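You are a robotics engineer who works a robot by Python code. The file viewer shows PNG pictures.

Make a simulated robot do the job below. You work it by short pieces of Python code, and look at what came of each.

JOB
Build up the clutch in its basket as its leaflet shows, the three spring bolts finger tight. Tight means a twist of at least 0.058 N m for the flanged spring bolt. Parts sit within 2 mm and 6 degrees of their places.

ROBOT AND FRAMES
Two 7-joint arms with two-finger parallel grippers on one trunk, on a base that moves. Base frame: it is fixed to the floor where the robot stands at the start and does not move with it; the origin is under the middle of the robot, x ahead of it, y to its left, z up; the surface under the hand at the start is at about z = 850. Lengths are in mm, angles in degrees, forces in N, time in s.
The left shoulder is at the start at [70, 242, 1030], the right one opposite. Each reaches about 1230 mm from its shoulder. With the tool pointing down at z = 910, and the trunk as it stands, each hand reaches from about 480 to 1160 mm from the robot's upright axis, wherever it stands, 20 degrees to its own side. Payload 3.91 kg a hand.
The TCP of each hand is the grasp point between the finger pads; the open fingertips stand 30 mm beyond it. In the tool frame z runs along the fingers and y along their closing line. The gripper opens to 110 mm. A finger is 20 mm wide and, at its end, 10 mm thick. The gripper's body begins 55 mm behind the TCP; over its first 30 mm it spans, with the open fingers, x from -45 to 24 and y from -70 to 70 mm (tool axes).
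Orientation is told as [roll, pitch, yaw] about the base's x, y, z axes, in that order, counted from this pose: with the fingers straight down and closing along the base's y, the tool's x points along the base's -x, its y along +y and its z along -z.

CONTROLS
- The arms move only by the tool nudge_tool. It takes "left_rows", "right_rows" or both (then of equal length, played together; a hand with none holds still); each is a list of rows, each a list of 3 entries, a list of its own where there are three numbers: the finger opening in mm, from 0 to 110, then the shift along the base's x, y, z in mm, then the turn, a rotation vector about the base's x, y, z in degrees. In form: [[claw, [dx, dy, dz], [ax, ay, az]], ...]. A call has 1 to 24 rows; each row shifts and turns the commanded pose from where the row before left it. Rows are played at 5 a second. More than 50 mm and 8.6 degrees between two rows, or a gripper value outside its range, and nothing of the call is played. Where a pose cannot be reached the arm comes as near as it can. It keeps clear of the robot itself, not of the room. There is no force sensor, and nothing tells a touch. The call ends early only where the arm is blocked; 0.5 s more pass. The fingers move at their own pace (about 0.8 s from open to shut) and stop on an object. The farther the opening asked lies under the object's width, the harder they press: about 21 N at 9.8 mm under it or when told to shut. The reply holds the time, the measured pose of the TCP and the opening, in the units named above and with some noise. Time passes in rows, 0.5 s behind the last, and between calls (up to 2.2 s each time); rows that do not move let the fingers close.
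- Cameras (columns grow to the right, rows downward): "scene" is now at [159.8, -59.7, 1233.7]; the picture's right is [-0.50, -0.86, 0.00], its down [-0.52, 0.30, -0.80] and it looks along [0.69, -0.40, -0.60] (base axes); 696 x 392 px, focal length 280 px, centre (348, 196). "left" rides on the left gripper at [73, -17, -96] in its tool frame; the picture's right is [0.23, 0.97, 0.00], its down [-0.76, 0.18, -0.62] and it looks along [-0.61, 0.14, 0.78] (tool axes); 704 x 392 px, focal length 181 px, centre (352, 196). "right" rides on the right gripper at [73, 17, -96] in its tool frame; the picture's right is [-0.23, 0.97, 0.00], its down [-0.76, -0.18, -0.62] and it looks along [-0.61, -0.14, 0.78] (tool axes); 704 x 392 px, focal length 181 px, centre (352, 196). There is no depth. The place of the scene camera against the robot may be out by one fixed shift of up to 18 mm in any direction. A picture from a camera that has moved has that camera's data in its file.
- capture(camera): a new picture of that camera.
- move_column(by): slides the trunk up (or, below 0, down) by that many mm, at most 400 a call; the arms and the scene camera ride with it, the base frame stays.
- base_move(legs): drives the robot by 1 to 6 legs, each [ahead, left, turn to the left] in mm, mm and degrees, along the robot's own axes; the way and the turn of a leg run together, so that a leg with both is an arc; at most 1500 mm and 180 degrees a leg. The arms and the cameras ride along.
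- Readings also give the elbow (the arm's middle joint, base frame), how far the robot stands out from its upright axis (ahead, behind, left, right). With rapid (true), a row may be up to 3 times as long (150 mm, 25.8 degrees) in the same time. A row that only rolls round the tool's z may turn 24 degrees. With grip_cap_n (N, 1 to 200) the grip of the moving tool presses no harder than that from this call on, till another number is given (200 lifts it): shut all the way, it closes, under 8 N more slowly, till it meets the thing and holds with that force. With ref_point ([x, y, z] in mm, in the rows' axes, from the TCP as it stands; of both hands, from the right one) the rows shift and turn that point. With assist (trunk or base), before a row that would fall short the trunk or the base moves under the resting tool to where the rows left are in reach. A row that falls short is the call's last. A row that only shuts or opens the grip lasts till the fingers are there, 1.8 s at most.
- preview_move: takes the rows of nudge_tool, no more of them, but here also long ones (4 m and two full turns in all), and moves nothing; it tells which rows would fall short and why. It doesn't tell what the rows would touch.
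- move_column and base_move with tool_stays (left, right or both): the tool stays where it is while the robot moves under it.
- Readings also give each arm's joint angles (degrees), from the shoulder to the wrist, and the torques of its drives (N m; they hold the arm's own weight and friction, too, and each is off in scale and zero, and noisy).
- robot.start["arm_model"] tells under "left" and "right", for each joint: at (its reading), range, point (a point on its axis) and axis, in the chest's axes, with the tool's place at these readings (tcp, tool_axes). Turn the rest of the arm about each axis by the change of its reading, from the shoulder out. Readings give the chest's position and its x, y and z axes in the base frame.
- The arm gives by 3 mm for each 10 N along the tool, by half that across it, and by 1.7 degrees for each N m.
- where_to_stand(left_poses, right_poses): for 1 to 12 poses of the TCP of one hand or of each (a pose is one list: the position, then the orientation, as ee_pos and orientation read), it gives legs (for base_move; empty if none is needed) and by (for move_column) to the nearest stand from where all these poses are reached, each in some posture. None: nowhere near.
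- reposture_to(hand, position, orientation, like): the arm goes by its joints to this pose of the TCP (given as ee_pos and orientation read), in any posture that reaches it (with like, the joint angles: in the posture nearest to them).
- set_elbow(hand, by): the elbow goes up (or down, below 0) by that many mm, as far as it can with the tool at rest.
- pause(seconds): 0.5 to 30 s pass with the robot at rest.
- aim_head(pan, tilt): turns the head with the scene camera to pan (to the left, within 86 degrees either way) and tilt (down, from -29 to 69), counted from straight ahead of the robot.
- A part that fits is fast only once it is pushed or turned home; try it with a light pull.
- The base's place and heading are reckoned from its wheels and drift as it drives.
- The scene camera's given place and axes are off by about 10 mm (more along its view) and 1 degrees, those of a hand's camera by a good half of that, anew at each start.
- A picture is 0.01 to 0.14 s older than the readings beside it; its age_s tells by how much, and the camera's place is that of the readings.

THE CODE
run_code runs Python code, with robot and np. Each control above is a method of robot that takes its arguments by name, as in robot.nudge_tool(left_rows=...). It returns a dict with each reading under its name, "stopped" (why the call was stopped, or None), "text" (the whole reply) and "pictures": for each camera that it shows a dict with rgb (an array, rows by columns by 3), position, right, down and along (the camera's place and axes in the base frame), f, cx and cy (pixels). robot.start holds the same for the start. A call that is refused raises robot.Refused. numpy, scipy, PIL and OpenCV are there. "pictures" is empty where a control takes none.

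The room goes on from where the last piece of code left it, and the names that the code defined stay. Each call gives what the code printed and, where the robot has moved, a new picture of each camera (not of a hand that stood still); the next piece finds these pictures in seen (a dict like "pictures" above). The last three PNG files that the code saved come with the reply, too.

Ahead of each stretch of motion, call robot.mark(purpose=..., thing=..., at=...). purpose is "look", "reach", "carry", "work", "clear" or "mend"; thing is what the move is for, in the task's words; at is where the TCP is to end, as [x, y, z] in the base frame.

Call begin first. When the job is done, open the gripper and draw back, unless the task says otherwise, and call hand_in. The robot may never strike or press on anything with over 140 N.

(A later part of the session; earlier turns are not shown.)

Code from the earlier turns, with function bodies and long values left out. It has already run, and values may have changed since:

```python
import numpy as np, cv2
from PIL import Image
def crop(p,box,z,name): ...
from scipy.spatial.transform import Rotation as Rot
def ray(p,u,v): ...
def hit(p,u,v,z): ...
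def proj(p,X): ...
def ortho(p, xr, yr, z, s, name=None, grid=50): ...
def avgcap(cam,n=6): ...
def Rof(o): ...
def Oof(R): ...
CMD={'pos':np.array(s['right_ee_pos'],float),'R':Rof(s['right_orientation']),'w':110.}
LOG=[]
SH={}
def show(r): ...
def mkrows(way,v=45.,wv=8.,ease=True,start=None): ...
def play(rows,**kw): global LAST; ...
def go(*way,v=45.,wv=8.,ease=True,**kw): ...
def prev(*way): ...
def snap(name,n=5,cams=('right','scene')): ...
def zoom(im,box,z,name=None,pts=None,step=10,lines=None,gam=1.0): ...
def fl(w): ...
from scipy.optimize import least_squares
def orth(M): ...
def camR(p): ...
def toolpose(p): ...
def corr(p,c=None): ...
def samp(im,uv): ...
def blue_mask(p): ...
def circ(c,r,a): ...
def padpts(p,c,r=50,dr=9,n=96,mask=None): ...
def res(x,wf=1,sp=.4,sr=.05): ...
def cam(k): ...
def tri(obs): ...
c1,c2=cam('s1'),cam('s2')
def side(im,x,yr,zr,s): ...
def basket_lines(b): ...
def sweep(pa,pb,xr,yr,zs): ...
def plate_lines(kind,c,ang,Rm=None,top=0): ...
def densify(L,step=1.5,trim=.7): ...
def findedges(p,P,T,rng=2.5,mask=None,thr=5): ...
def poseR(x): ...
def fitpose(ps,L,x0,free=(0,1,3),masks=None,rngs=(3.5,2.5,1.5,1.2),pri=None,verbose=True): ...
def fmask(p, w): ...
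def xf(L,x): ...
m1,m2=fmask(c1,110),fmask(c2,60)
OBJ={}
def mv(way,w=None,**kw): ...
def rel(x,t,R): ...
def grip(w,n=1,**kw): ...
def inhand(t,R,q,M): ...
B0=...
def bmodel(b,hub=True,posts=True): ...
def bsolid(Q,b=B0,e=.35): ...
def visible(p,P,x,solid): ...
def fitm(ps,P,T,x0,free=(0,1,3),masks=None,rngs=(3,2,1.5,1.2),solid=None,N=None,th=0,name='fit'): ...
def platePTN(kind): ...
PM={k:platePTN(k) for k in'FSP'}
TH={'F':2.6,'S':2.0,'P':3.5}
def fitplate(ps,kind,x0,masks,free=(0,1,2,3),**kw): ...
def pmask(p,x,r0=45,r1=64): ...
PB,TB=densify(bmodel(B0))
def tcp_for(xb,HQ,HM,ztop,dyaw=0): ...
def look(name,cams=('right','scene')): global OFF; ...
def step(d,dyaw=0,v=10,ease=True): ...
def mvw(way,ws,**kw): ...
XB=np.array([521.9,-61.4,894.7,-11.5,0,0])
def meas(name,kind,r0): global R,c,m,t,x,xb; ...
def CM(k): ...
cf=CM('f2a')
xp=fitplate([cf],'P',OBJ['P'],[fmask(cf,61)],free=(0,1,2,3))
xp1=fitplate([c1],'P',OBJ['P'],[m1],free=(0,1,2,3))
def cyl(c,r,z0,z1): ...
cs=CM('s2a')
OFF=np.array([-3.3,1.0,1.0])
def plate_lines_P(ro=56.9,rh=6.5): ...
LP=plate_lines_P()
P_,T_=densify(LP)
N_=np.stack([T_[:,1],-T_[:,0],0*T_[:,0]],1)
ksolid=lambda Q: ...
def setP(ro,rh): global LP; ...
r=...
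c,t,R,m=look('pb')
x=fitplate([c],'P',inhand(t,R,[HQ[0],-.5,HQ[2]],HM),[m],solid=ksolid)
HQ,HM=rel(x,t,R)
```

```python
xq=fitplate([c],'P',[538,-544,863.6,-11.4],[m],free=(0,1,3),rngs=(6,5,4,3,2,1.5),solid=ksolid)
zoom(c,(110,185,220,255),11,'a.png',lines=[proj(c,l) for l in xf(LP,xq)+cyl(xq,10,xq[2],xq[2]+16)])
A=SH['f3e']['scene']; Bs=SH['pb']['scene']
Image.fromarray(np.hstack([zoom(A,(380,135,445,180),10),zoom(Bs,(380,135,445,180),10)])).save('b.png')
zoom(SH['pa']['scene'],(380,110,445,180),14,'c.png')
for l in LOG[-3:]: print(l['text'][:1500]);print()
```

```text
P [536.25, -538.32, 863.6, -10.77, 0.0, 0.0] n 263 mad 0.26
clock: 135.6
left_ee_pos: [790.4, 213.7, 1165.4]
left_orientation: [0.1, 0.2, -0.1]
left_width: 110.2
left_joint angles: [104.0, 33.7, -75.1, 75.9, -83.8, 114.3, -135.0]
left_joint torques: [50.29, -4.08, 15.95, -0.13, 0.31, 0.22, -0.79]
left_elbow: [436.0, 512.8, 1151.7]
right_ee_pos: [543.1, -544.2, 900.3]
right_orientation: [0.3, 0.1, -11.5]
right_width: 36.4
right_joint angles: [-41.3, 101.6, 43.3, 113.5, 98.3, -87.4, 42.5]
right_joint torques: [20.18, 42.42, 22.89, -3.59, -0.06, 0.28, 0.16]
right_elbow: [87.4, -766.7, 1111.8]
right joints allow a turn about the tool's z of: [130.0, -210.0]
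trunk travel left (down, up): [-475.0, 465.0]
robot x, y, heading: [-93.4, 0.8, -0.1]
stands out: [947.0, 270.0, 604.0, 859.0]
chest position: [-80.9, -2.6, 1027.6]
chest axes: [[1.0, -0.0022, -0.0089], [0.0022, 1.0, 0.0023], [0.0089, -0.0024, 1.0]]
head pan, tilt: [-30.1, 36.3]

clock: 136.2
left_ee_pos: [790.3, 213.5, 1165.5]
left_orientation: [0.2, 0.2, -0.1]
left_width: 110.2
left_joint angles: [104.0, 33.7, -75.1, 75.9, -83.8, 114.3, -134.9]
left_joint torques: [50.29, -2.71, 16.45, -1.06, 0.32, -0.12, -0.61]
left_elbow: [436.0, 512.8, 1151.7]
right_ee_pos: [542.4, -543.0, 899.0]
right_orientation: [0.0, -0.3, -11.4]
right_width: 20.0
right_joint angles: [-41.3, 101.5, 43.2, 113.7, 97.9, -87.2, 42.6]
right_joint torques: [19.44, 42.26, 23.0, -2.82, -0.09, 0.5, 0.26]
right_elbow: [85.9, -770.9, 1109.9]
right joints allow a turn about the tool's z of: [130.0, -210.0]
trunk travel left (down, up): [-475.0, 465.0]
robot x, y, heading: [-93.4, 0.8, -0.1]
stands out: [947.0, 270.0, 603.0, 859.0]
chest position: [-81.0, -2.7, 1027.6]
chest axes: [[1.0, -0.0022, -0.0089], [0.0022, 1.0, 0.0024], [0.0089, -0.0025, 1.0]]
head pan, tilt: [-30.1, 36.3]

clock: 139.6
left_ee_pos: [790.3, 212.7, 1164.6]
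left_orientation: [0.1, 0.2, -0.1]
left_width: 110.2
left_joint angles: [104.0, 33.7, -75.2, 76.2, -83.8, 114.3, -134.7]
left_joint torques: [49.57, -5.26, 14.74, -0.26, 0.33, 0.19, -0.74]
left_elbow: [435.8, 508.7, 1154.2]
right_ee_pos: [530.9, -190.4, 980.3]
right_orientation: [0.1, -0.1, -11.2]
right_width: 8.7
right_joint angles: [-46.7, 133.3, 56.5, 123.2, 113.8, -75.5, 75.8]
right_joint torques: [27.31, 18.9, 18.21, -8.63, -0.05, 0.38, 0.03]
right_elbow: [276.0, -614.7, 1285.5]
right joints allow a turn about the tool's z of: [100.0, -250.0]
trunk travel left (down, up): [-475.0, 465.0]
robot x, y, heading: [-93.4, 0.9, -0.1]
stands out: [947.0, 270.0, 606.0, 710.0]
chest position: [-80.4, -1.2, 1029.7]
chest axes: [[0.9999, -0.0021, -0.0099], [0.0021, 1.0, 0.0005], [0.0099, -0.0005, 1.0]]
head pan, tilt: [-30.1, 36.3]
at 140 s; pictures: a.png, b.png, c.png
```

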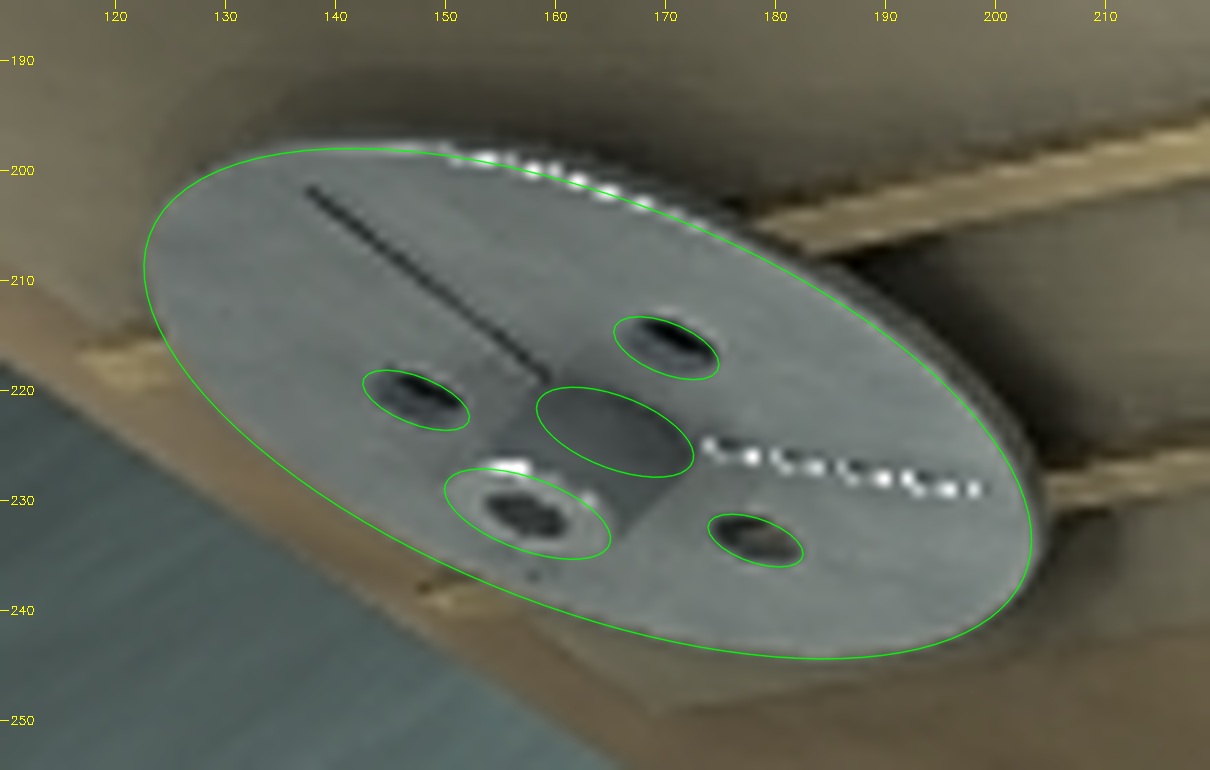

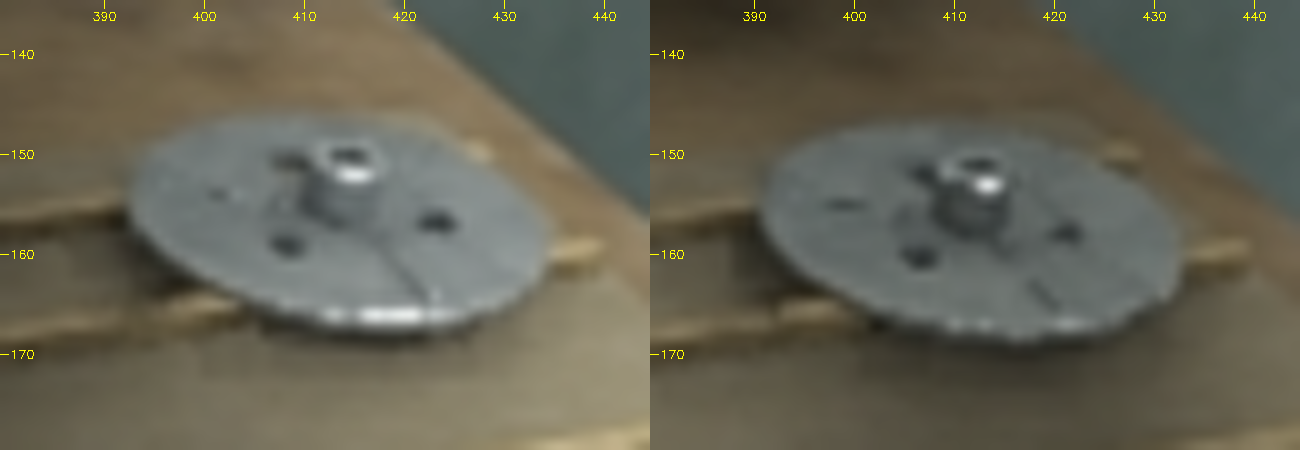

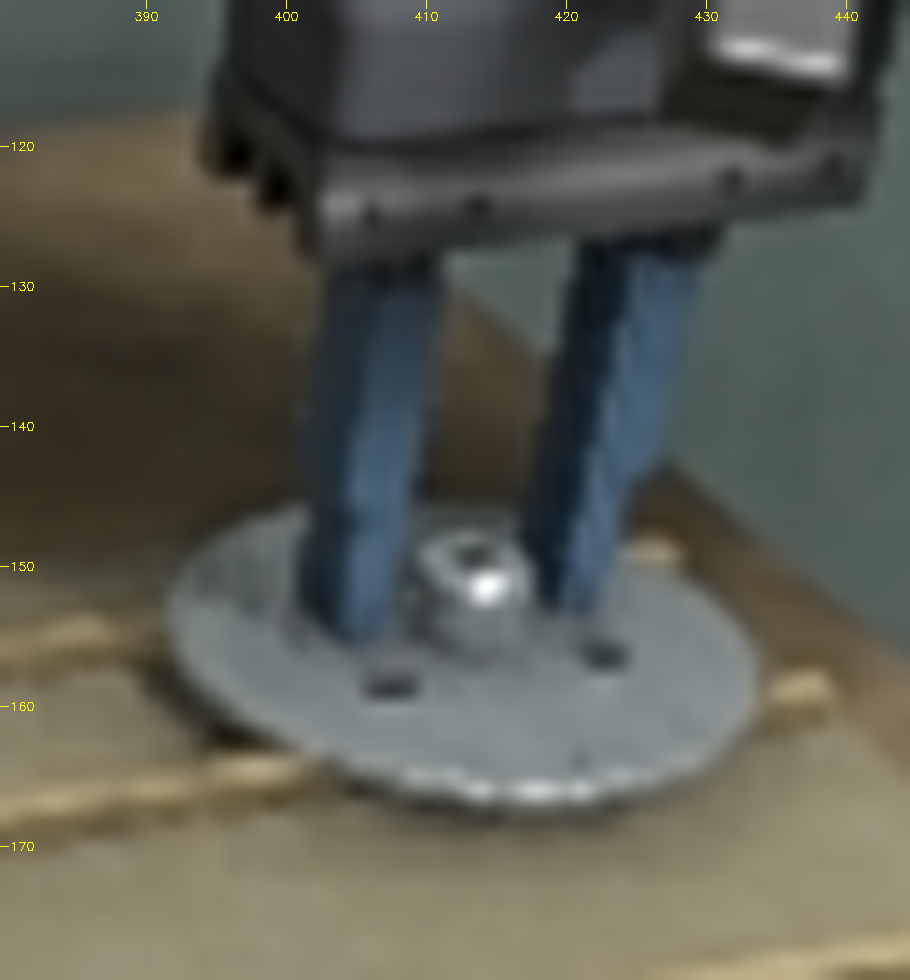

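```python
OFF=np.array([-2.2,1.0,.5])
robot.mark(purpose='mend',thing='pressure plate',at=[539.5,-540,900])
r=mvw([([537,-520,955],-11),([539.5,-540,928],-11,25),([539.5,-540,906],-11,14)],{0:36})
c,t,R,m=look('pc')
x=fitplate([c],'P',[536.5,-539,863.6,-10.8],[m],rngs=(5,4,3,2,1.5,1.2),solid=ksolid); HQ,HM=rel(x,t,R)
zoom(c,(270,100,450,230),7,'a.png',lines=[proj(c,l) for l in xf(LP,x)+cyl(x,10,x[2],x[2]+16)])
```

```text
t 142.5 stop None pos [541.6, -540.6, 903.3] ori [0.2, -0.1, -11.2] w 36.1 | cmd [ 541.7 -541.   905.5] [  0.   0. -11.] 36.0
   q [-42.6, 101.3, 45.1, 113.9, 98.1, -87.8, 42.6] tq [18.94, 41.01, 22.3, -3.59, -0.05, 0.4, 0.2] elb [86.6, -770.5, 1106.9] chest [-80.8, -2.3, 1029.3]
pc t [ 541.1  -540.75  902.97] t-cmd [-0.6   0.25 -2.53] ori [  0.19   0.08 -11.1 ] w 36.1
P [535.55, -536.42, 863.45, -11.23, 0.0, 0.0] n 216 mad 0.13
  in tool [ 6.22  3.05 39.54] rel rpy [-0.19 -0.08 -0.14]
at 143 s; pictures: scene, right, a.png
```

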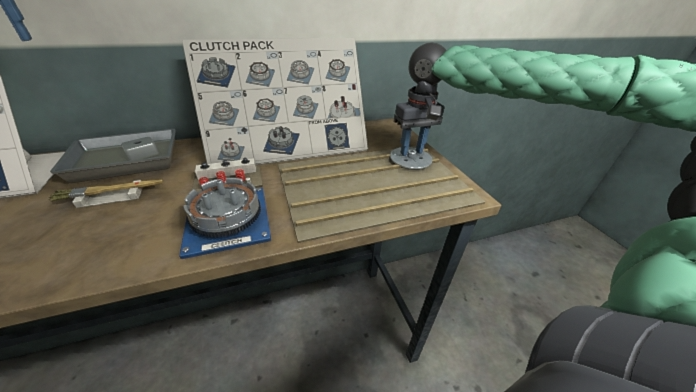

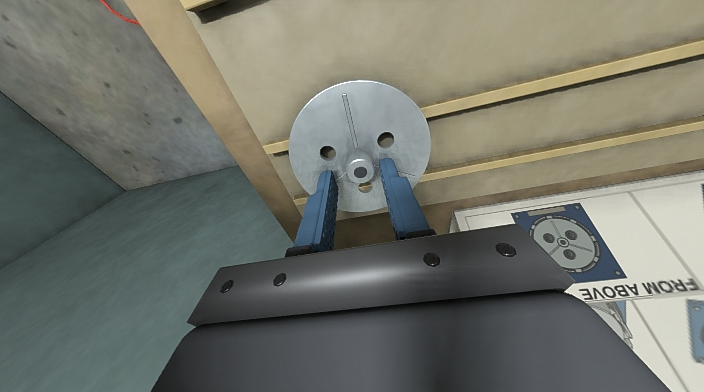

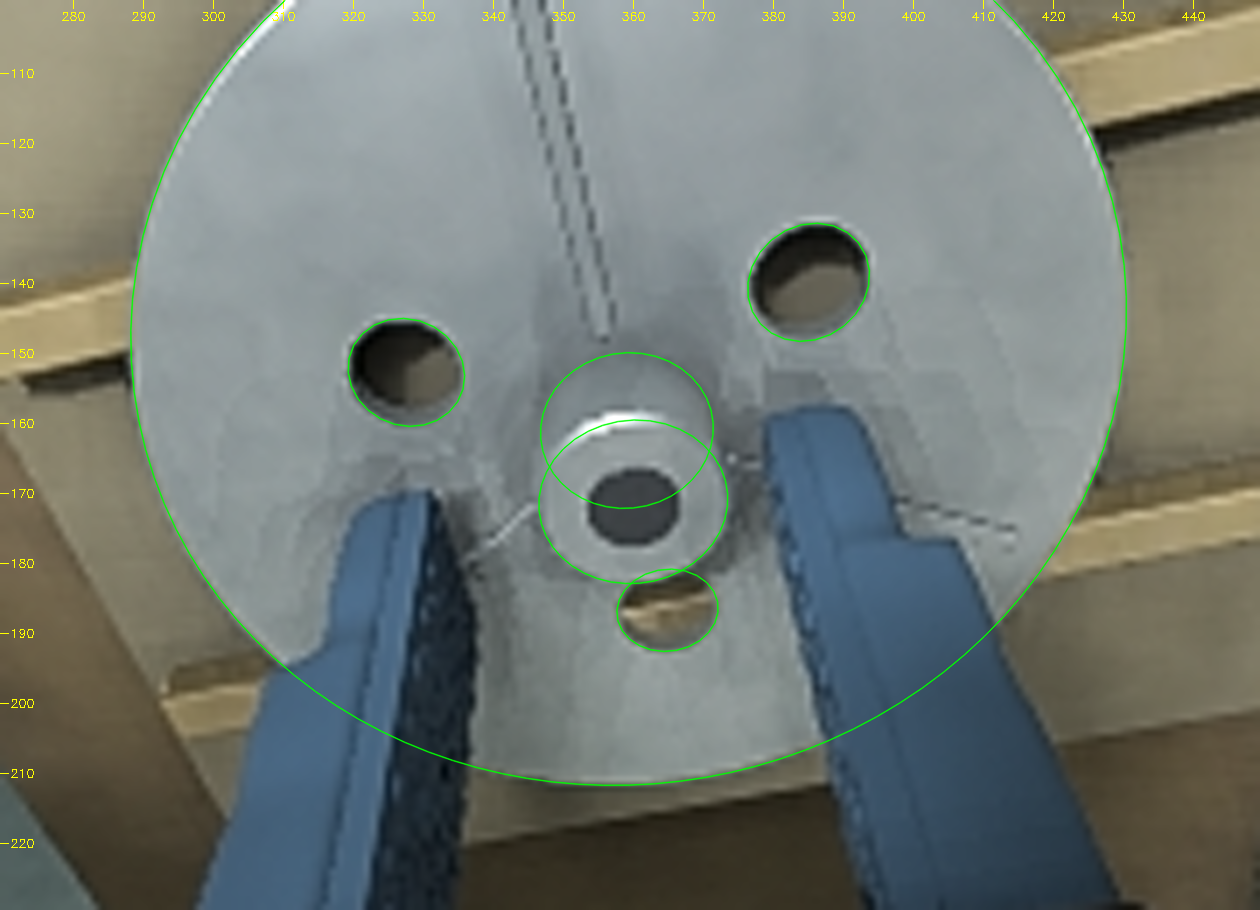

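```python
d=R@(HQ-np.array([2.6,-.5,35.8])); print(d)
r=step(d,0,v=4,ease=False)
c,t,R,m=look('pd')
x=fitplate([c],'P',x,[m],solid=ksolid); HQ,HM=rel(x,t,R)
if abs(HQ[1]+.5)<1.8 and 1<HQ[0]<4.2:
    r=grip(0,5)
    c,t,R,m=look('pe')
    x=fitplate([c],'P',x,[m],solid=ksolid); HQ,HM=rel(x,t,R)
zoom(c,(270,100,450,230),7,'a.png',lines=[proj(c,l) for l in xf(LP,x)])
```

```text
[-2.86911795  4.19170337 -3.72180635]
t 143.2 stop None pos [537.7, -537.6, 900.4] ori [0.2, -0.1, -11.2] w 36.1 | cmd [ 538.8 -536.8  901.8] [  0.   0. -11.] 36.0
   q [-42.6, 101.2, 44.9, 114.6, 97.9, -87.6, 43.1] tq [18.97, 42.06, 21.99, -4.01, -0.02, 0.37, 0.14] elb [84.8, -767.5, 1105.0] chest [-80.7, -2.3, 1029.3]
pd t [ 538.27 -537.4   900.15] t-cmd [-0.56 -0.59 -1.62] ori [  0.17   0.03 -11.15] w 36.1
P [535.71, -536.49, 863.98, -11.33, 0.0, 0.0] n 214 mad 0.17
  in tool [ 2.67  0.29 36.18] rel rpy [-0.17 -0.03 -0.19]
t 145.2 stop None pos [537.2, -537.6, 900.4] ori [0.3, 0.0, -11.0] w 20.2 | cmd [ 538.8 -536.8  901.8] [  0.   0. -11.] 0.0
   q [-42.6, 101.1, 44.9, 114.6, 97.9, -87.7, 43.1] tq [19.33, 40.75, 21.49, -4.07, 0.13, 0.42, 0.19] elb [84.8, -767.5, 1105.0] chest [-80.7, -2.3, 1029.3]
pe t [ 537.74 -537.36  900.16] t-cmd [-1.09 -0.56 -1.62] ori [  0.26   0.09 -11.14] w 20.2
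P [535.52, -537.45, 864.09, -11.22, 0.0, 0.0] n 215 mad 0.16
  in tool [ 2.1  -0.67 36.06] rel rpy [-0.26 -0.09 -0.08]
at 145 s; pictures: scene, right, a.png
```

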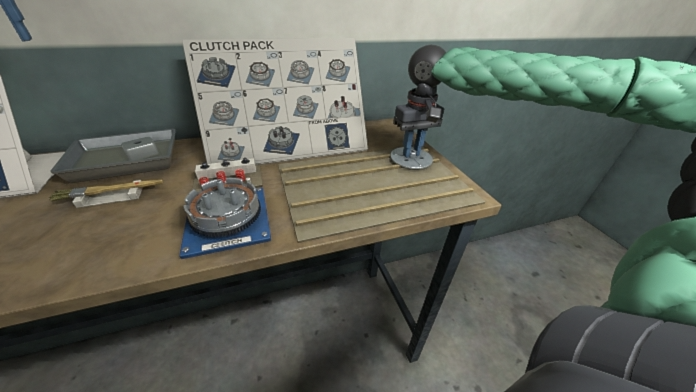

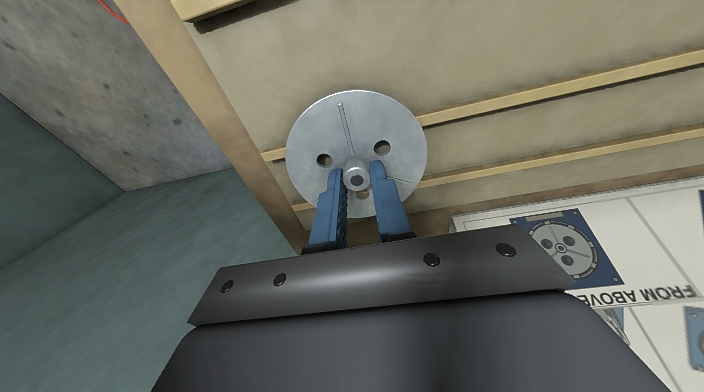

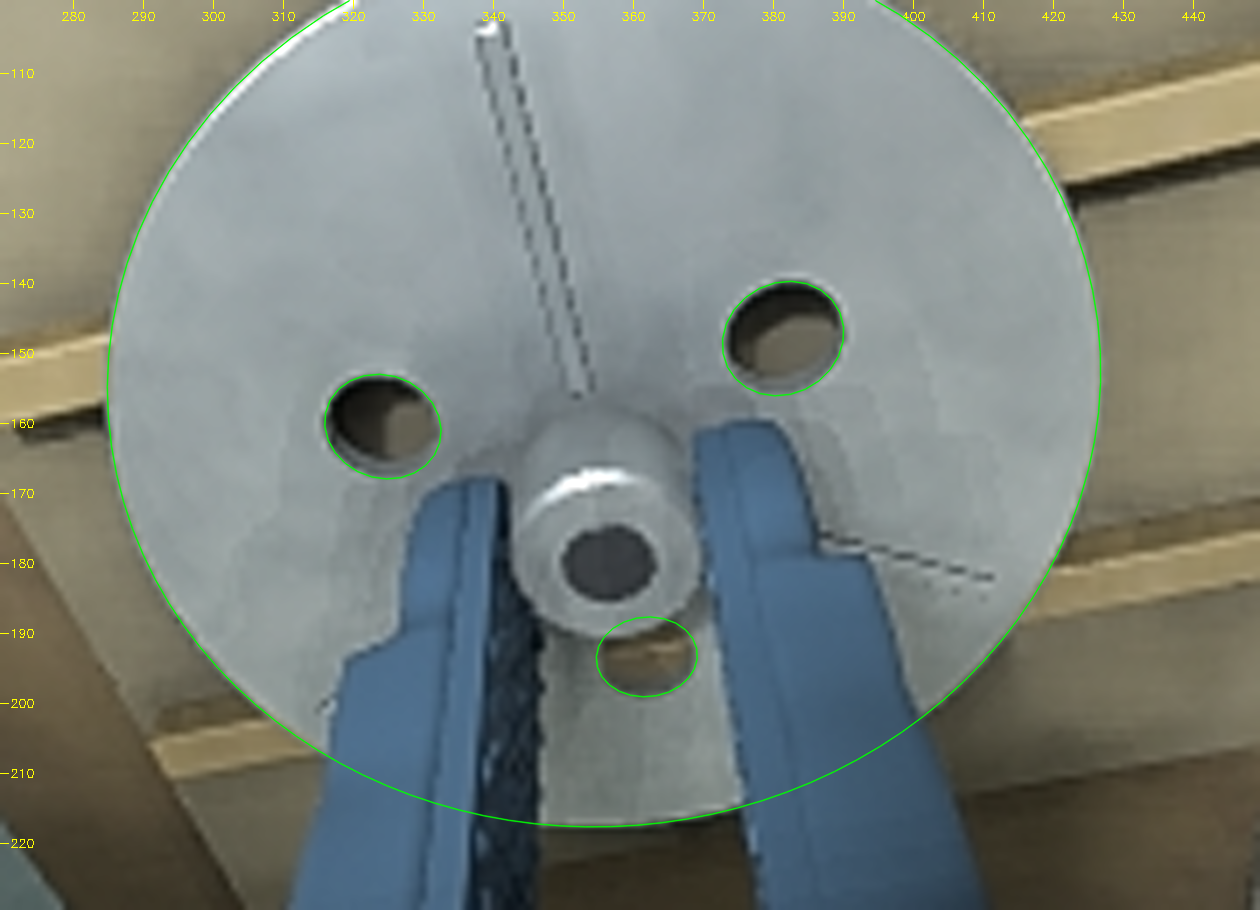

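```python
robot.mark(purpose='carry',thing='pressure plate',at=[525,-62,934])
r=step([0,0,12],0,v=4)
c,t,R,m=look('pf')
x=fitplate([c],'P',inhand(t,R,HQ,HM),[m],free=range(6),rngs=(5,4,3,2,1.5,1.2),solid=ksolid); rel(x,t,R)
zoom(c,(240,60,480,250),5,'a.png',lines=[proj(c,l) for l in xf(LP,x)])
```

```text
t 146.3 stop None pos [537.0, -537.0, 914.2] ori [0.2, 0.0, -11.0] w 20.2 | cmd [ 538.8 -536.8  913.8] [  0.   0. -11.] 0.0
   q [-41.5, 101.3, 45.2, 114.5, 98.7, -88.7, 43.2] tq [19.57, 42.6, 22.79, -4.58, -0.07, 0.28, 0.18] elb [85.7, -769.4, 1114.3] chest [-80.6, -2.3, 1029.3]
pf t [ 536.43 -536.91  913.85] t-cmd [-2.4  -0.11  0.07] ori [  0.22   0.03 -11.15] w 20.2
P [534.24, -537.02, 877.97, -11.29, 0.09, 0.35] n 209 mad 0.15
  in tool [ 2.11 -0.67 35.88] rel rpy [-0.2   0.34 -0.14]
at 146 s; pictures: scene, right, a.png
```

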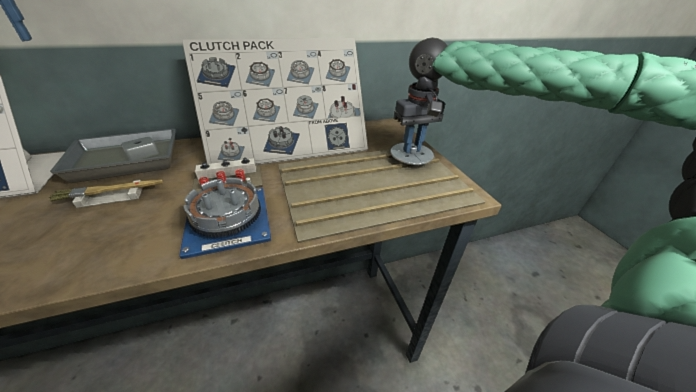

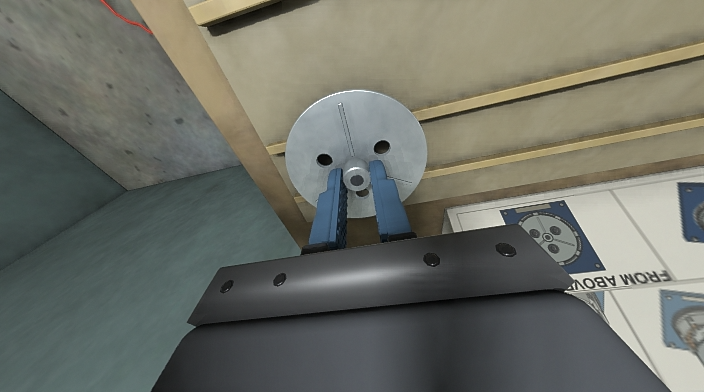

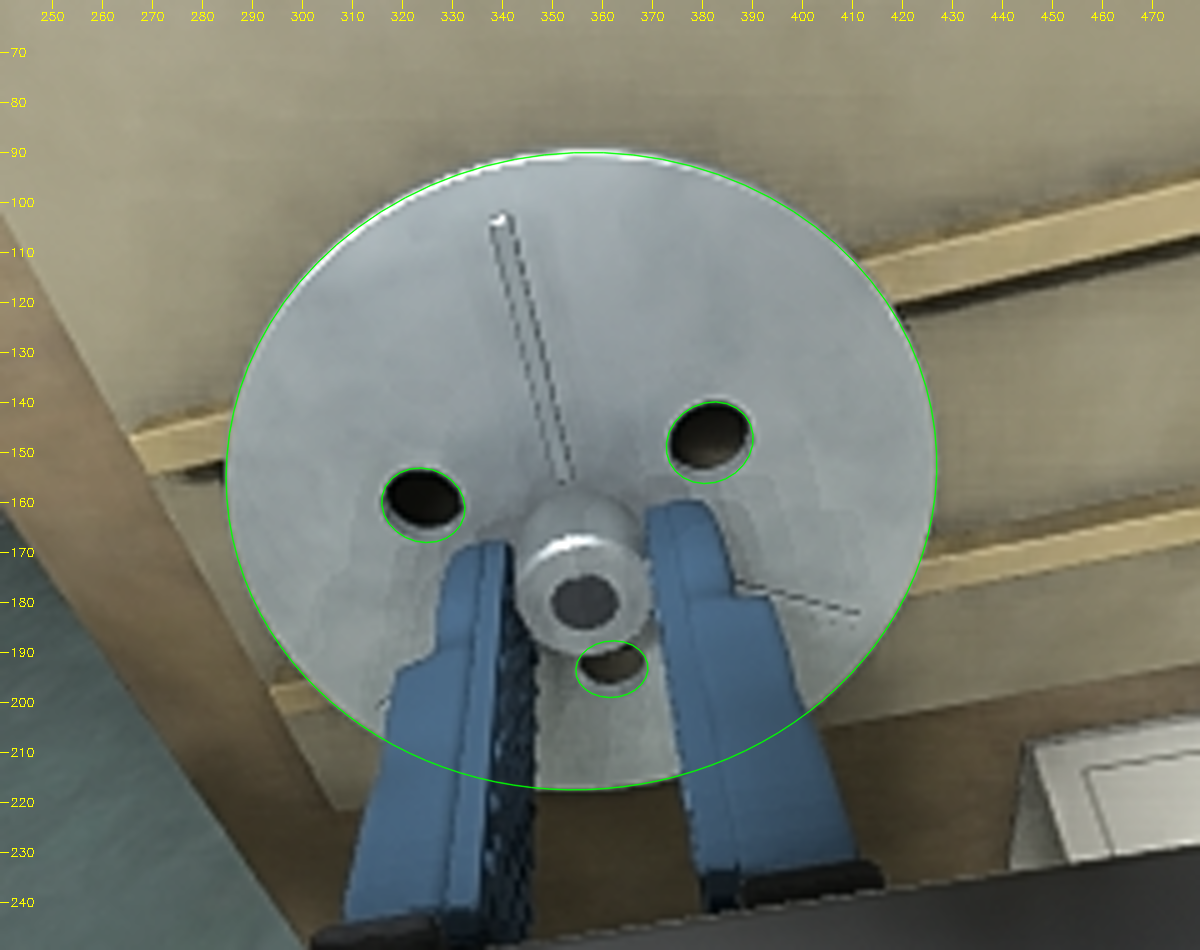

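```python
from scipy.interpolate import PchipInterpolator
def smooth(way,n,w=None,ws={},dry=False,**kw):
    """min-jerk-like timing along a smooth curve; way: (true pos, yaw)"""
    Ps=np.array([CMD['pos']]+[np.array(q[0],float)-OFF for q in way]); Y=np.array([Oof(CMD['R'])[2]]+[q[1] for q in way])
    s_=np.concatenate([[0],np.cumsum(np.maximum(np.linalg.norm(np.diff(Ps,axis=0),axis=1)**.75,1e-3))])
    f=PchipInterpolator(s_,np.c_[Ps,Y]); u=np.arange(1,n+1)/n; u=.5*(1-np.cos(np.pi*u))*.8+.2*u
    Q=f(u*s_[-1]); rows=[]; p0=CMD['pos']; R0_=CMD['R']; w=CMD['w'] if w is None else w
    for i,q in enumerate(Q):
        R1=Rof([0,0,q[3]]); w=ws.get(i,w)
        rows.append([float(w),[float(a) for a in q[:3]-p0],[float(a) for a in Rot.from_matrix(R1@R0_.T).as_rotvec(degrees=True)]]); p0=q[:3]; R0_=R1
    mx=max(np.linalg.norm(r_[1]) for r_ in rows); ma=max(np.linalg.norm(r_[2]) for r_ in rows)
    if mx>49.5 or ma>8.5: return smooth(way,n+1,ws.get(-1,None) if False else rows[0][0],ws,dry,**kw)
    pr=robot.preview_move(right_rows=rows[:24])['text']
    if 'every row' not in pr or dry: print('NOT PLAYED',n,mx,pr); return None
    return play(rows,**kw)
OFF=np.array([-2.5,1.0,.3])
r=smooth([([535,-480,935],-11.1),([529,-300,968],-11),([526,-190,979],-11)],15)
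c,t,R,m=look('pg')
x=fitplate([c],'P',inhand(t,R,HQ,HM),[m],free=range(6),rngs=(3,2,1.5,1.2),solid=ksolid); rel(x,t,R)
xb=fitm([c],PB,TB,XB,free=(0,1,2,3),masks=[m|pmask(c,x,0,57)],solid=bsolid)
zoom(c,(240,60,480,250),5,'a.png',lines=[proj(c,l) for l in xf(LP,x)])
```

```text
t 149.8 stop None pos [524.6, -190.4, 977.6] ori [0.2, 0.0, -11.0] w 20.2 | cmd [ 528.5 -191.   978.7] [  0.   0. -11.] 0.0
   q [-46.6, 133.1, 56.1, 123.9, 113.6, -74.9, 76.3] tq [26.65, 19.43, 20.34, -8.83, 0.09, 0.42, 0.24] elb [275.9, -619.8, 1287.2] chest [-80.5, -0.4, 1032.6]
pg t [ 524.44 -190.37  977.67] t-cmd [-4.06  0.63 -1.03] ori [  0.25   0.07 -11.22] w 20.2
P [522.23, -190.4, 941.88, -11.33, 0.12, 0.52] n 211 mad 0.15
  in tool [ 2.11 -0.61 35.79] rel rpy [-0.23  0.47 -0.12]
fit [521.74, -61.68, 894.7, -10.96, 0.0, 0.0] n 571 mad 0.34
at 150 s; pictures: scene, right, a.png
```

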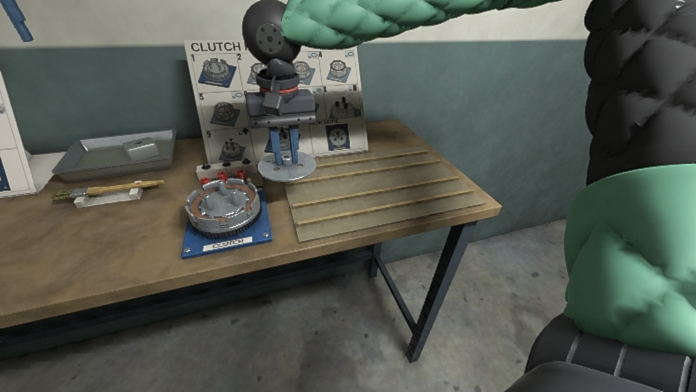

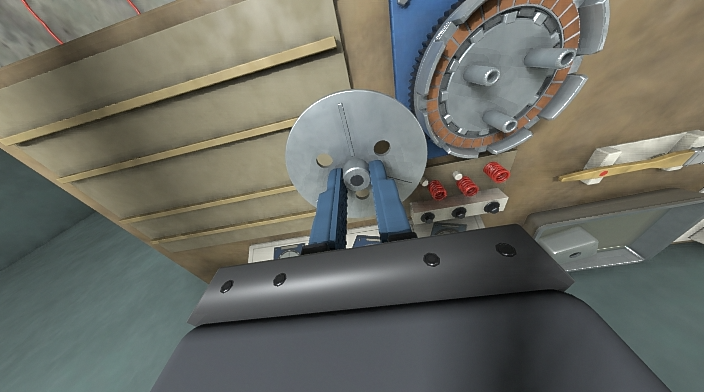

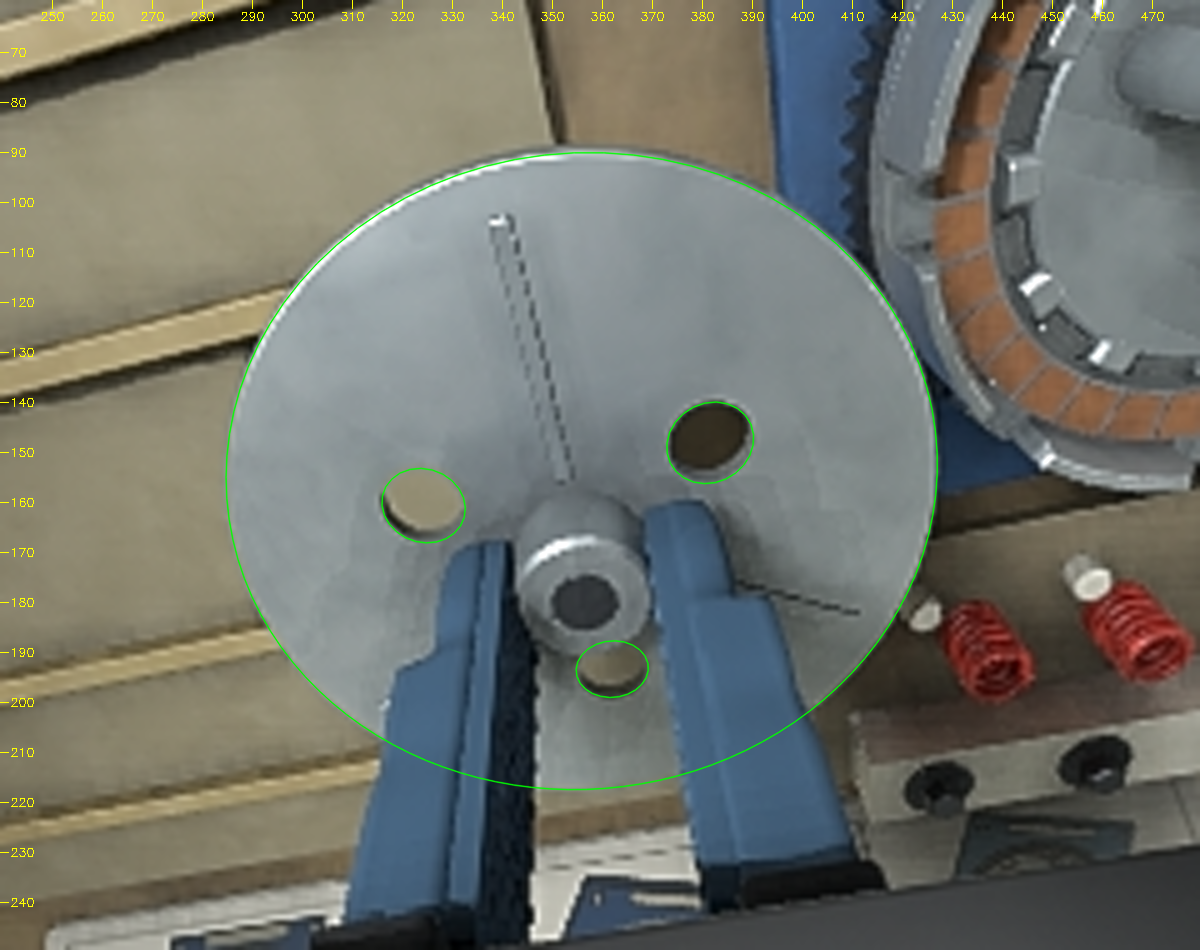

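```python
# label and blue plate edges in the basket's frame, from earlier pictures
keys=['f1d','f1e','f1g','s1b','s1c','s1f','f2c','f2e','s2c','s2f','f3c','f3e','s1e']
VB={}
for k in keys:
    cc=CM(k); w=SH[k]['r']['right_width']; mk=fmask(cc,w); d=SH[k]
    held=k in('f1d','f1e','s1b','s1c','f2c','s2c','f3c')
    if held: mk=mk|pmask(cc,inhand(d['t'],d['R'],[0,-.5,25.5],np.eye(3)),41,58)
    x0=XB+([2.5,-.7,0,0,0,0] if k.startswith('f1') else 0)
    VB[k]=(cc,mk,fitm([cc],PB,TB,x0,free=(0,1,2,3),masks=[mk],solid=bsolid,name=None))
cc,mk,xx=VB['f3e']
def toB(X,xx): return poseR(xx).T@(X-xx[:3])
for u,v in[(295.8,64.5),(301,80),(385.8,56.3),(262,74)]: print(toB(hit(cc,u,v,861),xx).round(1))
def rect(y):
    x0,x1,y0,y1,z,a=y; Rz=Rot.from_euler('z',a,degrees=True).as_matrix()
    q=np.array([[x0,y0,z],[x1,y0,z],[x1,y1,z],[x0,y1,z]])@Rz.T
    return [q[[i,(i+1)%4]] for i in range(4)]
Y=np.array([-88.5,-74.5,-39.5,39.5,-33.5,0])
q=np.array([toB(hit(cc,u,v,861),xx) for u,v in[(295.8,64.5),(301,80),(385.8,56.3)]]); Y[:4]=[q[0,0],q[1,0],q[0,1],q[2,1]]
def rpts(y): return np.concatenate([a+(b-a)*np.linspace(.08,.92,n)[:,None] for (a,b),n in zip(rect(y),(8,30,8,30))]),np.concatenate([np.tile((b-a)/np.linalg.norm(b-a),(n,1)) for (a,b),n in zip(rect(y),(8,30,8,30))])
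for rng in(4,3,2,1.5):
    P_,T_=rpts(Y); E={k:findedges(cc,P_@poseR(xx).T+xx[:3],T_@poseR(xx).T,rng,mk,thr=25) for k,(cc,mk,xx) in VB.items()}
    f=lambda y:np.concatenate([((proj(cc,rpts(y)[0]@poseR(xx).T+xx[:3])-E[k][0])*E[k][1]).sum(1)[E[k][2]] for k,(cc,mk,xx) in VB.items()])
    so=least_squares(f,Y,loss='cauchy',f_scale=.5); Y=so.x
print(Y.round(2),np.median(abs(so.fun)))
PL,TL=rpts(Y); PW,TW=densify(bmodel(B0,hub=False,posts=False)); PP,TP=densify(bmodel(B0,hub=False)[-6:],step=.7)
PB2,TB2=np.concatenate([PB,PL]),np.concatenate([TB,TL])
for k,(cc,mk,xx) in VB.items(): fitm([cc],PB2,TB2,xx,free=(0,1,2,3),masks=[mk],solid=bsolid,name=k)
HQ=np.array([2.1,-.65,35.95]); HM=Rot.from_euler('z',-.12,degrees=True).as_matrix()
OFF=np.array([-3.0,1.3,.6]); XB=np.array([521.9,-61.4,894.7,-11.2,0,0])
p,yaw=tcp_for(XB,HQ,HM,932.3); print(p,yaw)
r=smooth([([p[0],p[1]-8,978],yaw),(p,yaw)],8)
c,t,R,m=look('ph')
x=inhand(t,R,HQ,HM)
xb=fitm([c],np.concatenate([PW,PL]),np.concatenate([TW,TL]),XB,free=(0,1,2,3),masks=[m|pmask(c,x,0,57)],solid=bsolid); print('d',(xb-x).round(2))
zoom(c,(240,40,480,230),5,'a.png',lines=[proj(c,l) for l in xf(bmodel(B0,hub=False)+rect(Y),xb)],pts=fitm.E[0][1])
zoom(c,(305,130,405,210),12,'b.png',gam=.7)
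```

```text
[-79.8 -37.8 -33.9]
[-67.9 -38.  -33.9]
[-66.9  40.5 -33.9]
[-80.5 -70.6 -33.9]
[-79.6  -67.21 -40.05  40.42 -37.93  -0.13] 0.20259005199898206
f1d [523.88, -61.99, 895.03, -11.48, 0.0, 0.0] n 700 mad 0.31
f1e [524.24, -62.58, 894.86, -11.31, 0.0, 0.0] n 338 mad 0.24
f1g [525.51, -60.96, 894.41, -11.09, 0.0, 0.0] n 670 mad 0.24
s1b [520.8, -61.92, 893.72, -11.76, 0.0, 0.0] n 738 mad 0.32
s1c [522.37, -62.07, 895.0, -11.27, 0.0, 0.0] n 419 mad 0.23
s1f [521.99, -60.55, 894.78, -11.23, 0.0, 0.0] n 678 mad 0.26
f2c [522.0, -62.01, 894.9, -11.14, 0.0, 0.0] n 350 mad 0.3
f2e [522.09, -61.26, 895.25, -11.05, 0.0, 0.0] n 668 mad 0.25
s2c [521.03, -61.6, 895.67, -11.17, 0.0, 0.0] n 425 mad 0.28
s2f [522.52, -60.77, 895.1, -10.91, 0.0, 0.0] n 670 mad 0.25
f3c [521.71, -60.44, 894.56, -11.14, 0.0, 0.0] n 383 mad 0.26
f3e [522.75, -60.97, 894.91, -11.05, 0.0, 0.0] n 681 mad 0.28
s1e [521.46, -62.31, 895.32, -11.21, 0.0, 0.0] n 522 mad 0.26
[524.08577222 -61.16569291 968.25      ] -11.08
t 152.6 stop None pos [526.3, -62.8, 967.7] ori [0.1, -0.1, -11.0] w 20.2 | cmd [527.1 -62.5 967.6] [  0.    0.  -11.1] 0.0
   q [-51.7, 146.2, 62.4, 120.7, 115.1, -71.5, 86.1] tq [31.75, 10.0, 19.06, -9.25, -0.22, 0.34, 0.2] elb [355.0, -515.9, 1307.2] chest [-81.1, 1.2, 1028.6]
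ph t [526.07 -63.   968.31] t-cmd [-1.01 -0.53  0.66] ori [  0.16  -0.05 -11.19] w 20.2
fit [522.53, -61.51, 894.95, -11.16, 0.0, 0.0] n 213 mad 0.24
d [ -1.41   1.62 -37.4    0.15   0.     0.  ]
at 153 s; pictures: scene, right, a.png, b.png
```

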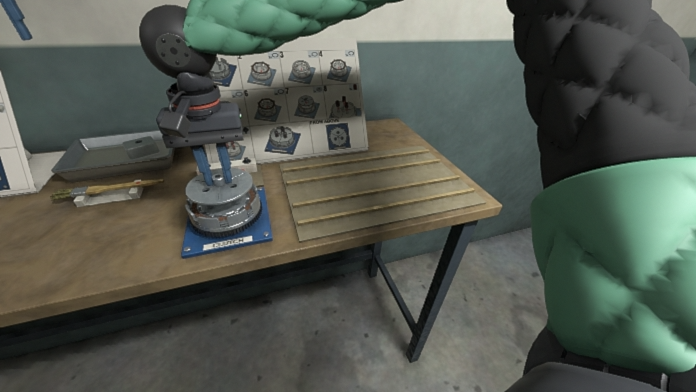

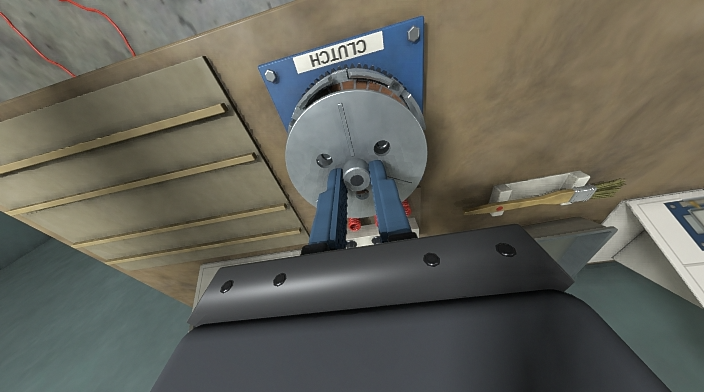

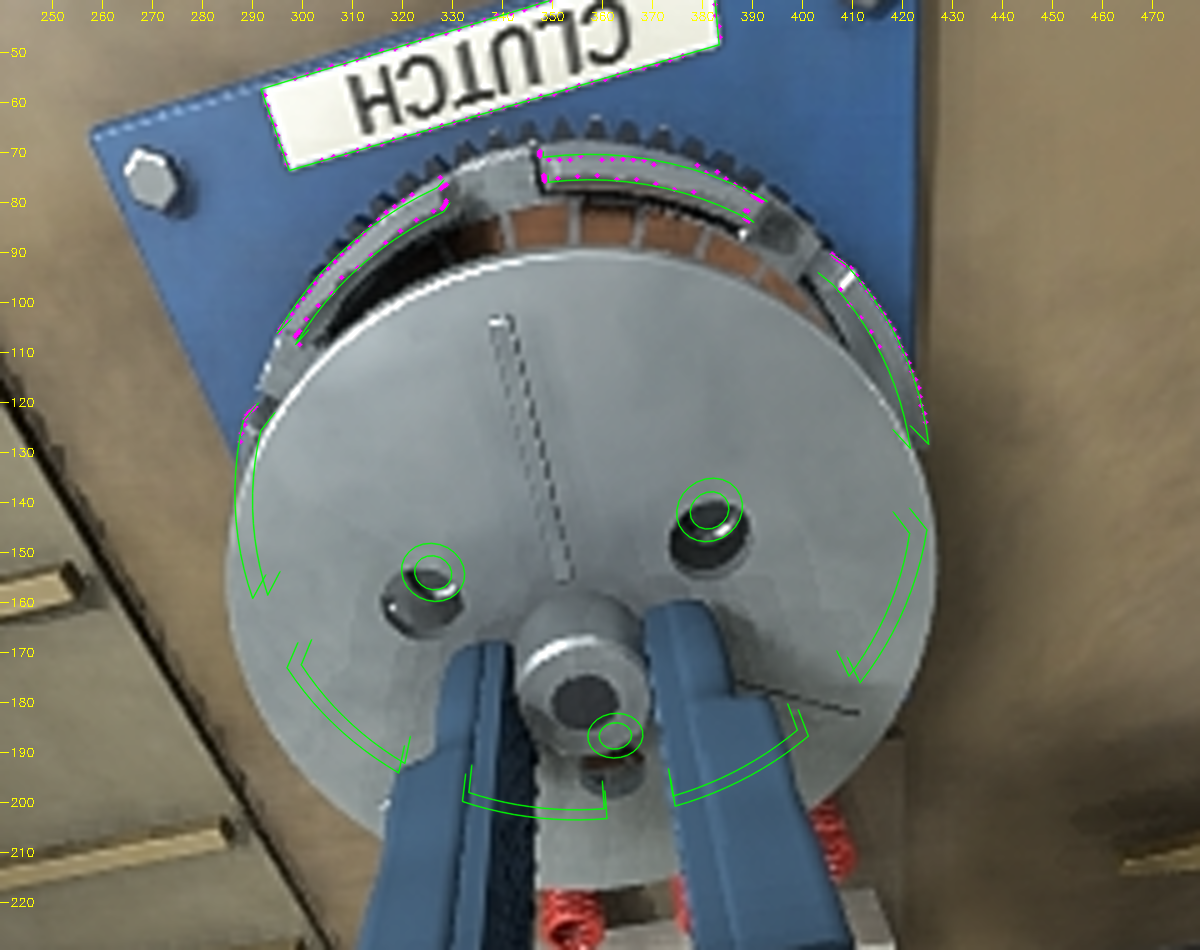

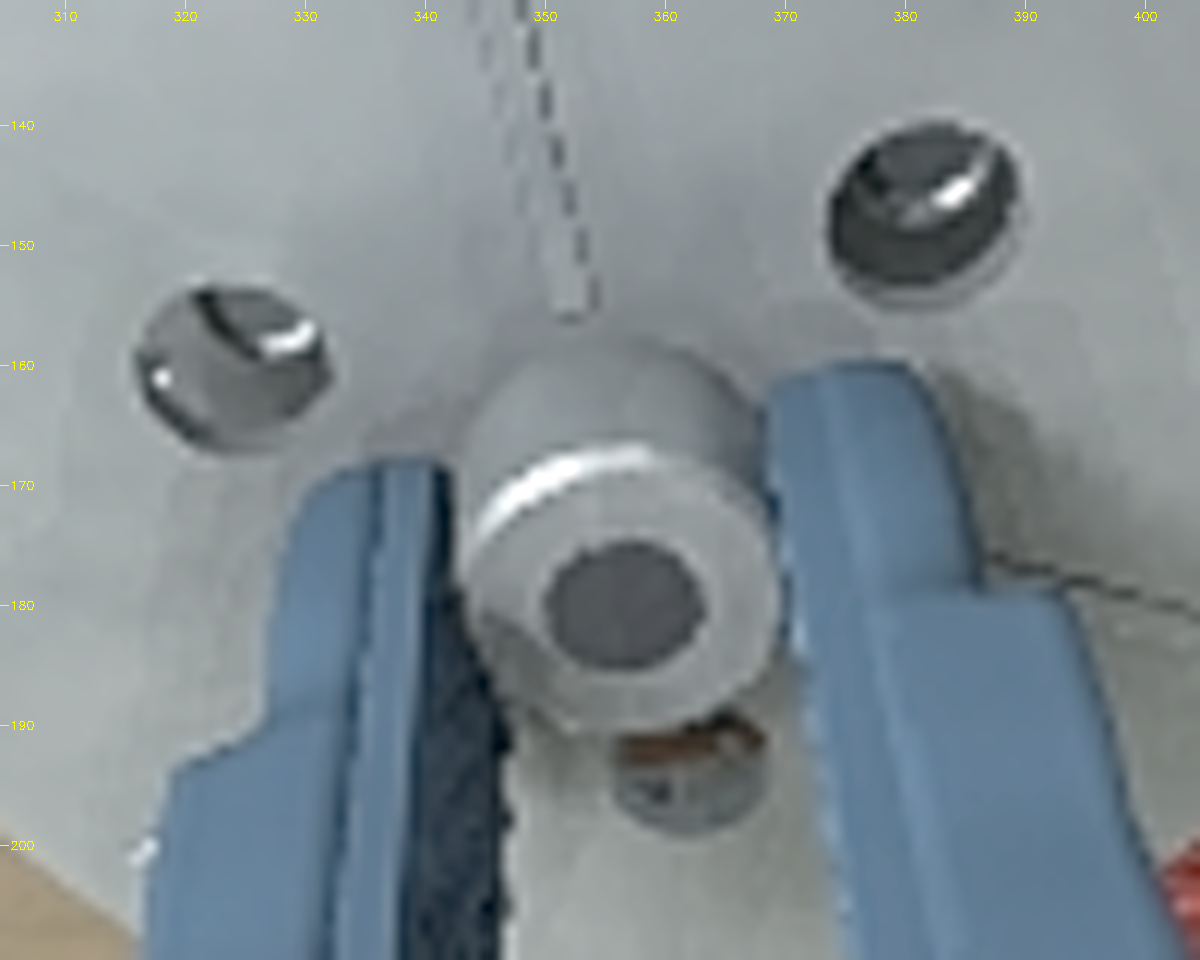

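```python
def measP(name):
    global c,t,R,m,x,xb
    c,t,R,m=look(name)
    x=fitplate([c],'P',inhand(t,R,HQ,HM),[m],free=range(6),rngs=(2,1.5,1.2),solid=ksolid); rel(x,t,R)
    x=inhand(t,R,HQ,HM)
    xb=fitm([c],np.concatenate([PW,PL]),np.concatenate([TW,TL]),XB,free=(0,1,2,3),masks=[m|pmask(c,x,0,55)],solid=bsolid); print('d',(xb-x).round(2))
    zoom(c,(305,130,405,210),12,'b.png',gam=.7,lines=[proj(c,l) for l in xf(bmodel(B0,hub=False)[-6:],xb)])
r=step([-1.6,1.8,-1.2],0)
measP('pi')
```

```text
t 153.2 stop None pos [524.1, -60.4, 965.9] ori [0.1, 0.0, -11.0] w 20.2 | cmd [525.5 -60.7 966.4] [  0.    0.  -11.1] 0.0
   q [-51.8, 146.5, 62.3, 120.9, 115.0, -71.1, 86.5] tq [31.23, 9.67, 19.47, -8.06, 0.11, 0.57, 0.16] elb [356.3, -512.1, 1306.4] chest [-81.0, 1.3, 1028.6]
pi t [524.24 -60.31 965.24] t-cmd [-1.24  0.35 -1.21] ori [  0.11   0.07 -11.09] w 20.2
P [521.83, -60.47, 929.45, -11.24, -0.0, 0.09] n 211 mad 0.13
  in tool [ 2.3  -0.69 35.79] rel rpy [-0.13  0.02 -0.14]
fit [522.26, -60.82, 894.47, -10.97, 0.0, 0.0] n 219 mad 0.29
d [  0.23  -0.35 -34.82   0.25   0.     0.  ]
at 153 s; pictures: scene, b.png
```

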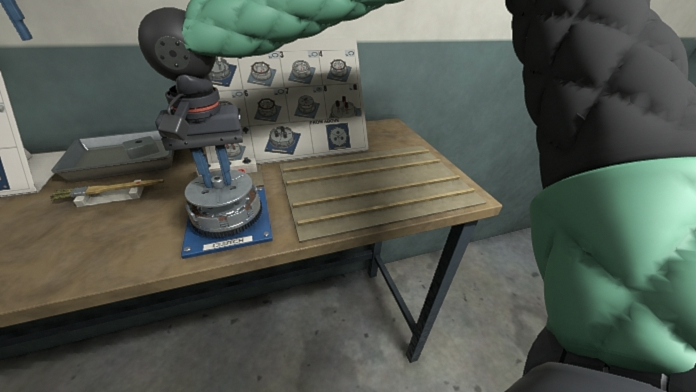

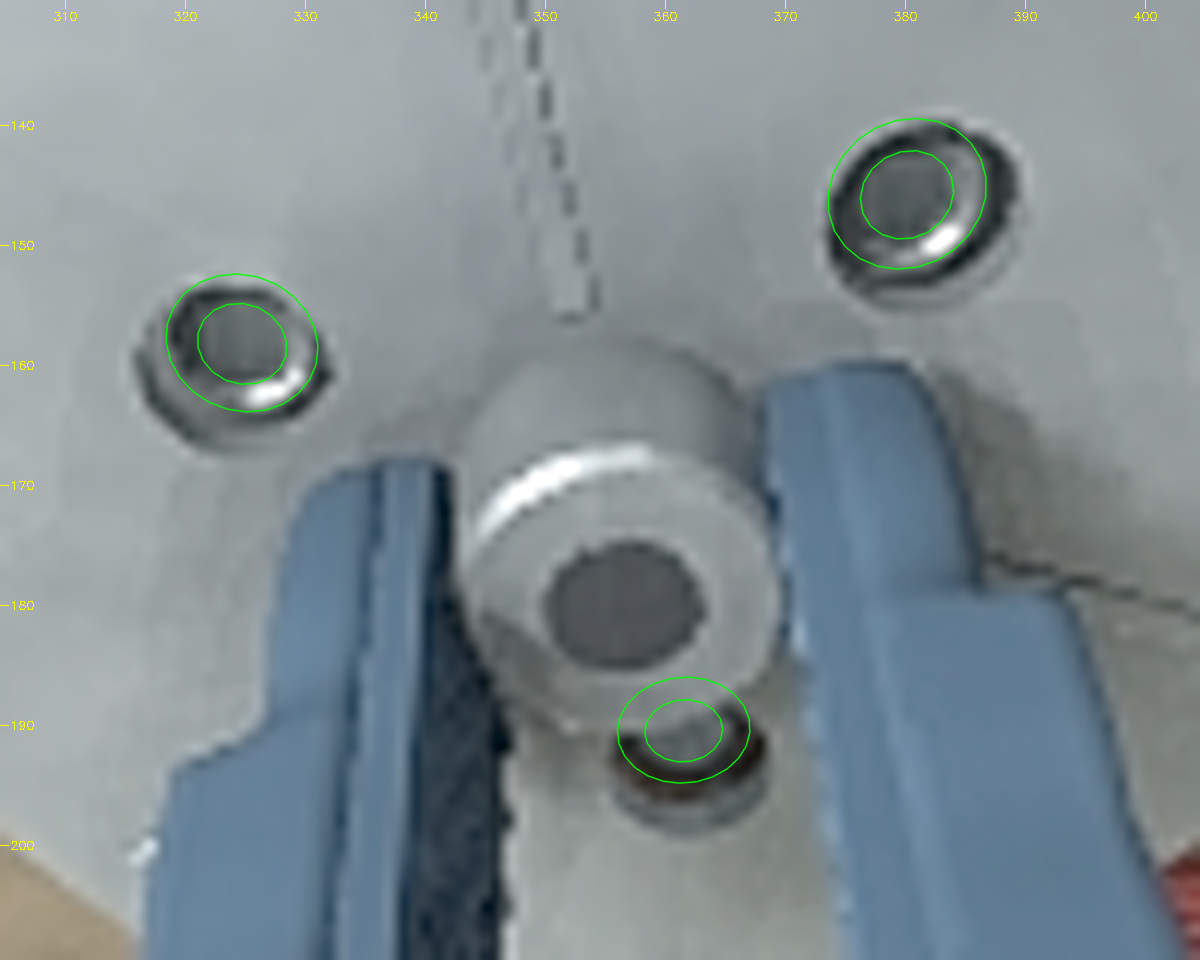

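```python
r=step([0,-.2,-14],0,v=3,ease=False)
measP('pj')
```

```text
t 154.6 stop None pos [524.2, -60.2, 952.5] ori [0.1, -0.1, -11.0] w 20.2 | cmd [525.5 -60.9 952.4] [  0.    0.  -11.1] 0.0
   q [-53.4, 146.4, 62.6, 121.3, 113.2, -70.9, 87.4] tq [31.75, 9.59, 19.86, -7.08, 0.31, 0.56, 0.1] elb [363.9, -516.0, 1295.8] chest [-79.7, -0.2, 1030.0]
pj t [524.46 -59.9  953.17] t-cmd [-1.02  0.97  0.72] ori [  0.11  -0.06 -11.03] w 20.2
P [522.13, -60.14, 917.44, -11.2, 0.23, 0.24] n 202 mad 0.16
  in tool [ 2.28 -0.75 35.73] rel rpy [ 0.07  0.33 -0.17]
fit [522.21, -60.76, 895.37, -11.0, 0.0, 0.0] n 241 mad 0.2
d [ -0.12  -0.69 -21.85   0.15   0.     0.  ]
at 155 s; pictures: scene, right, b.png
```

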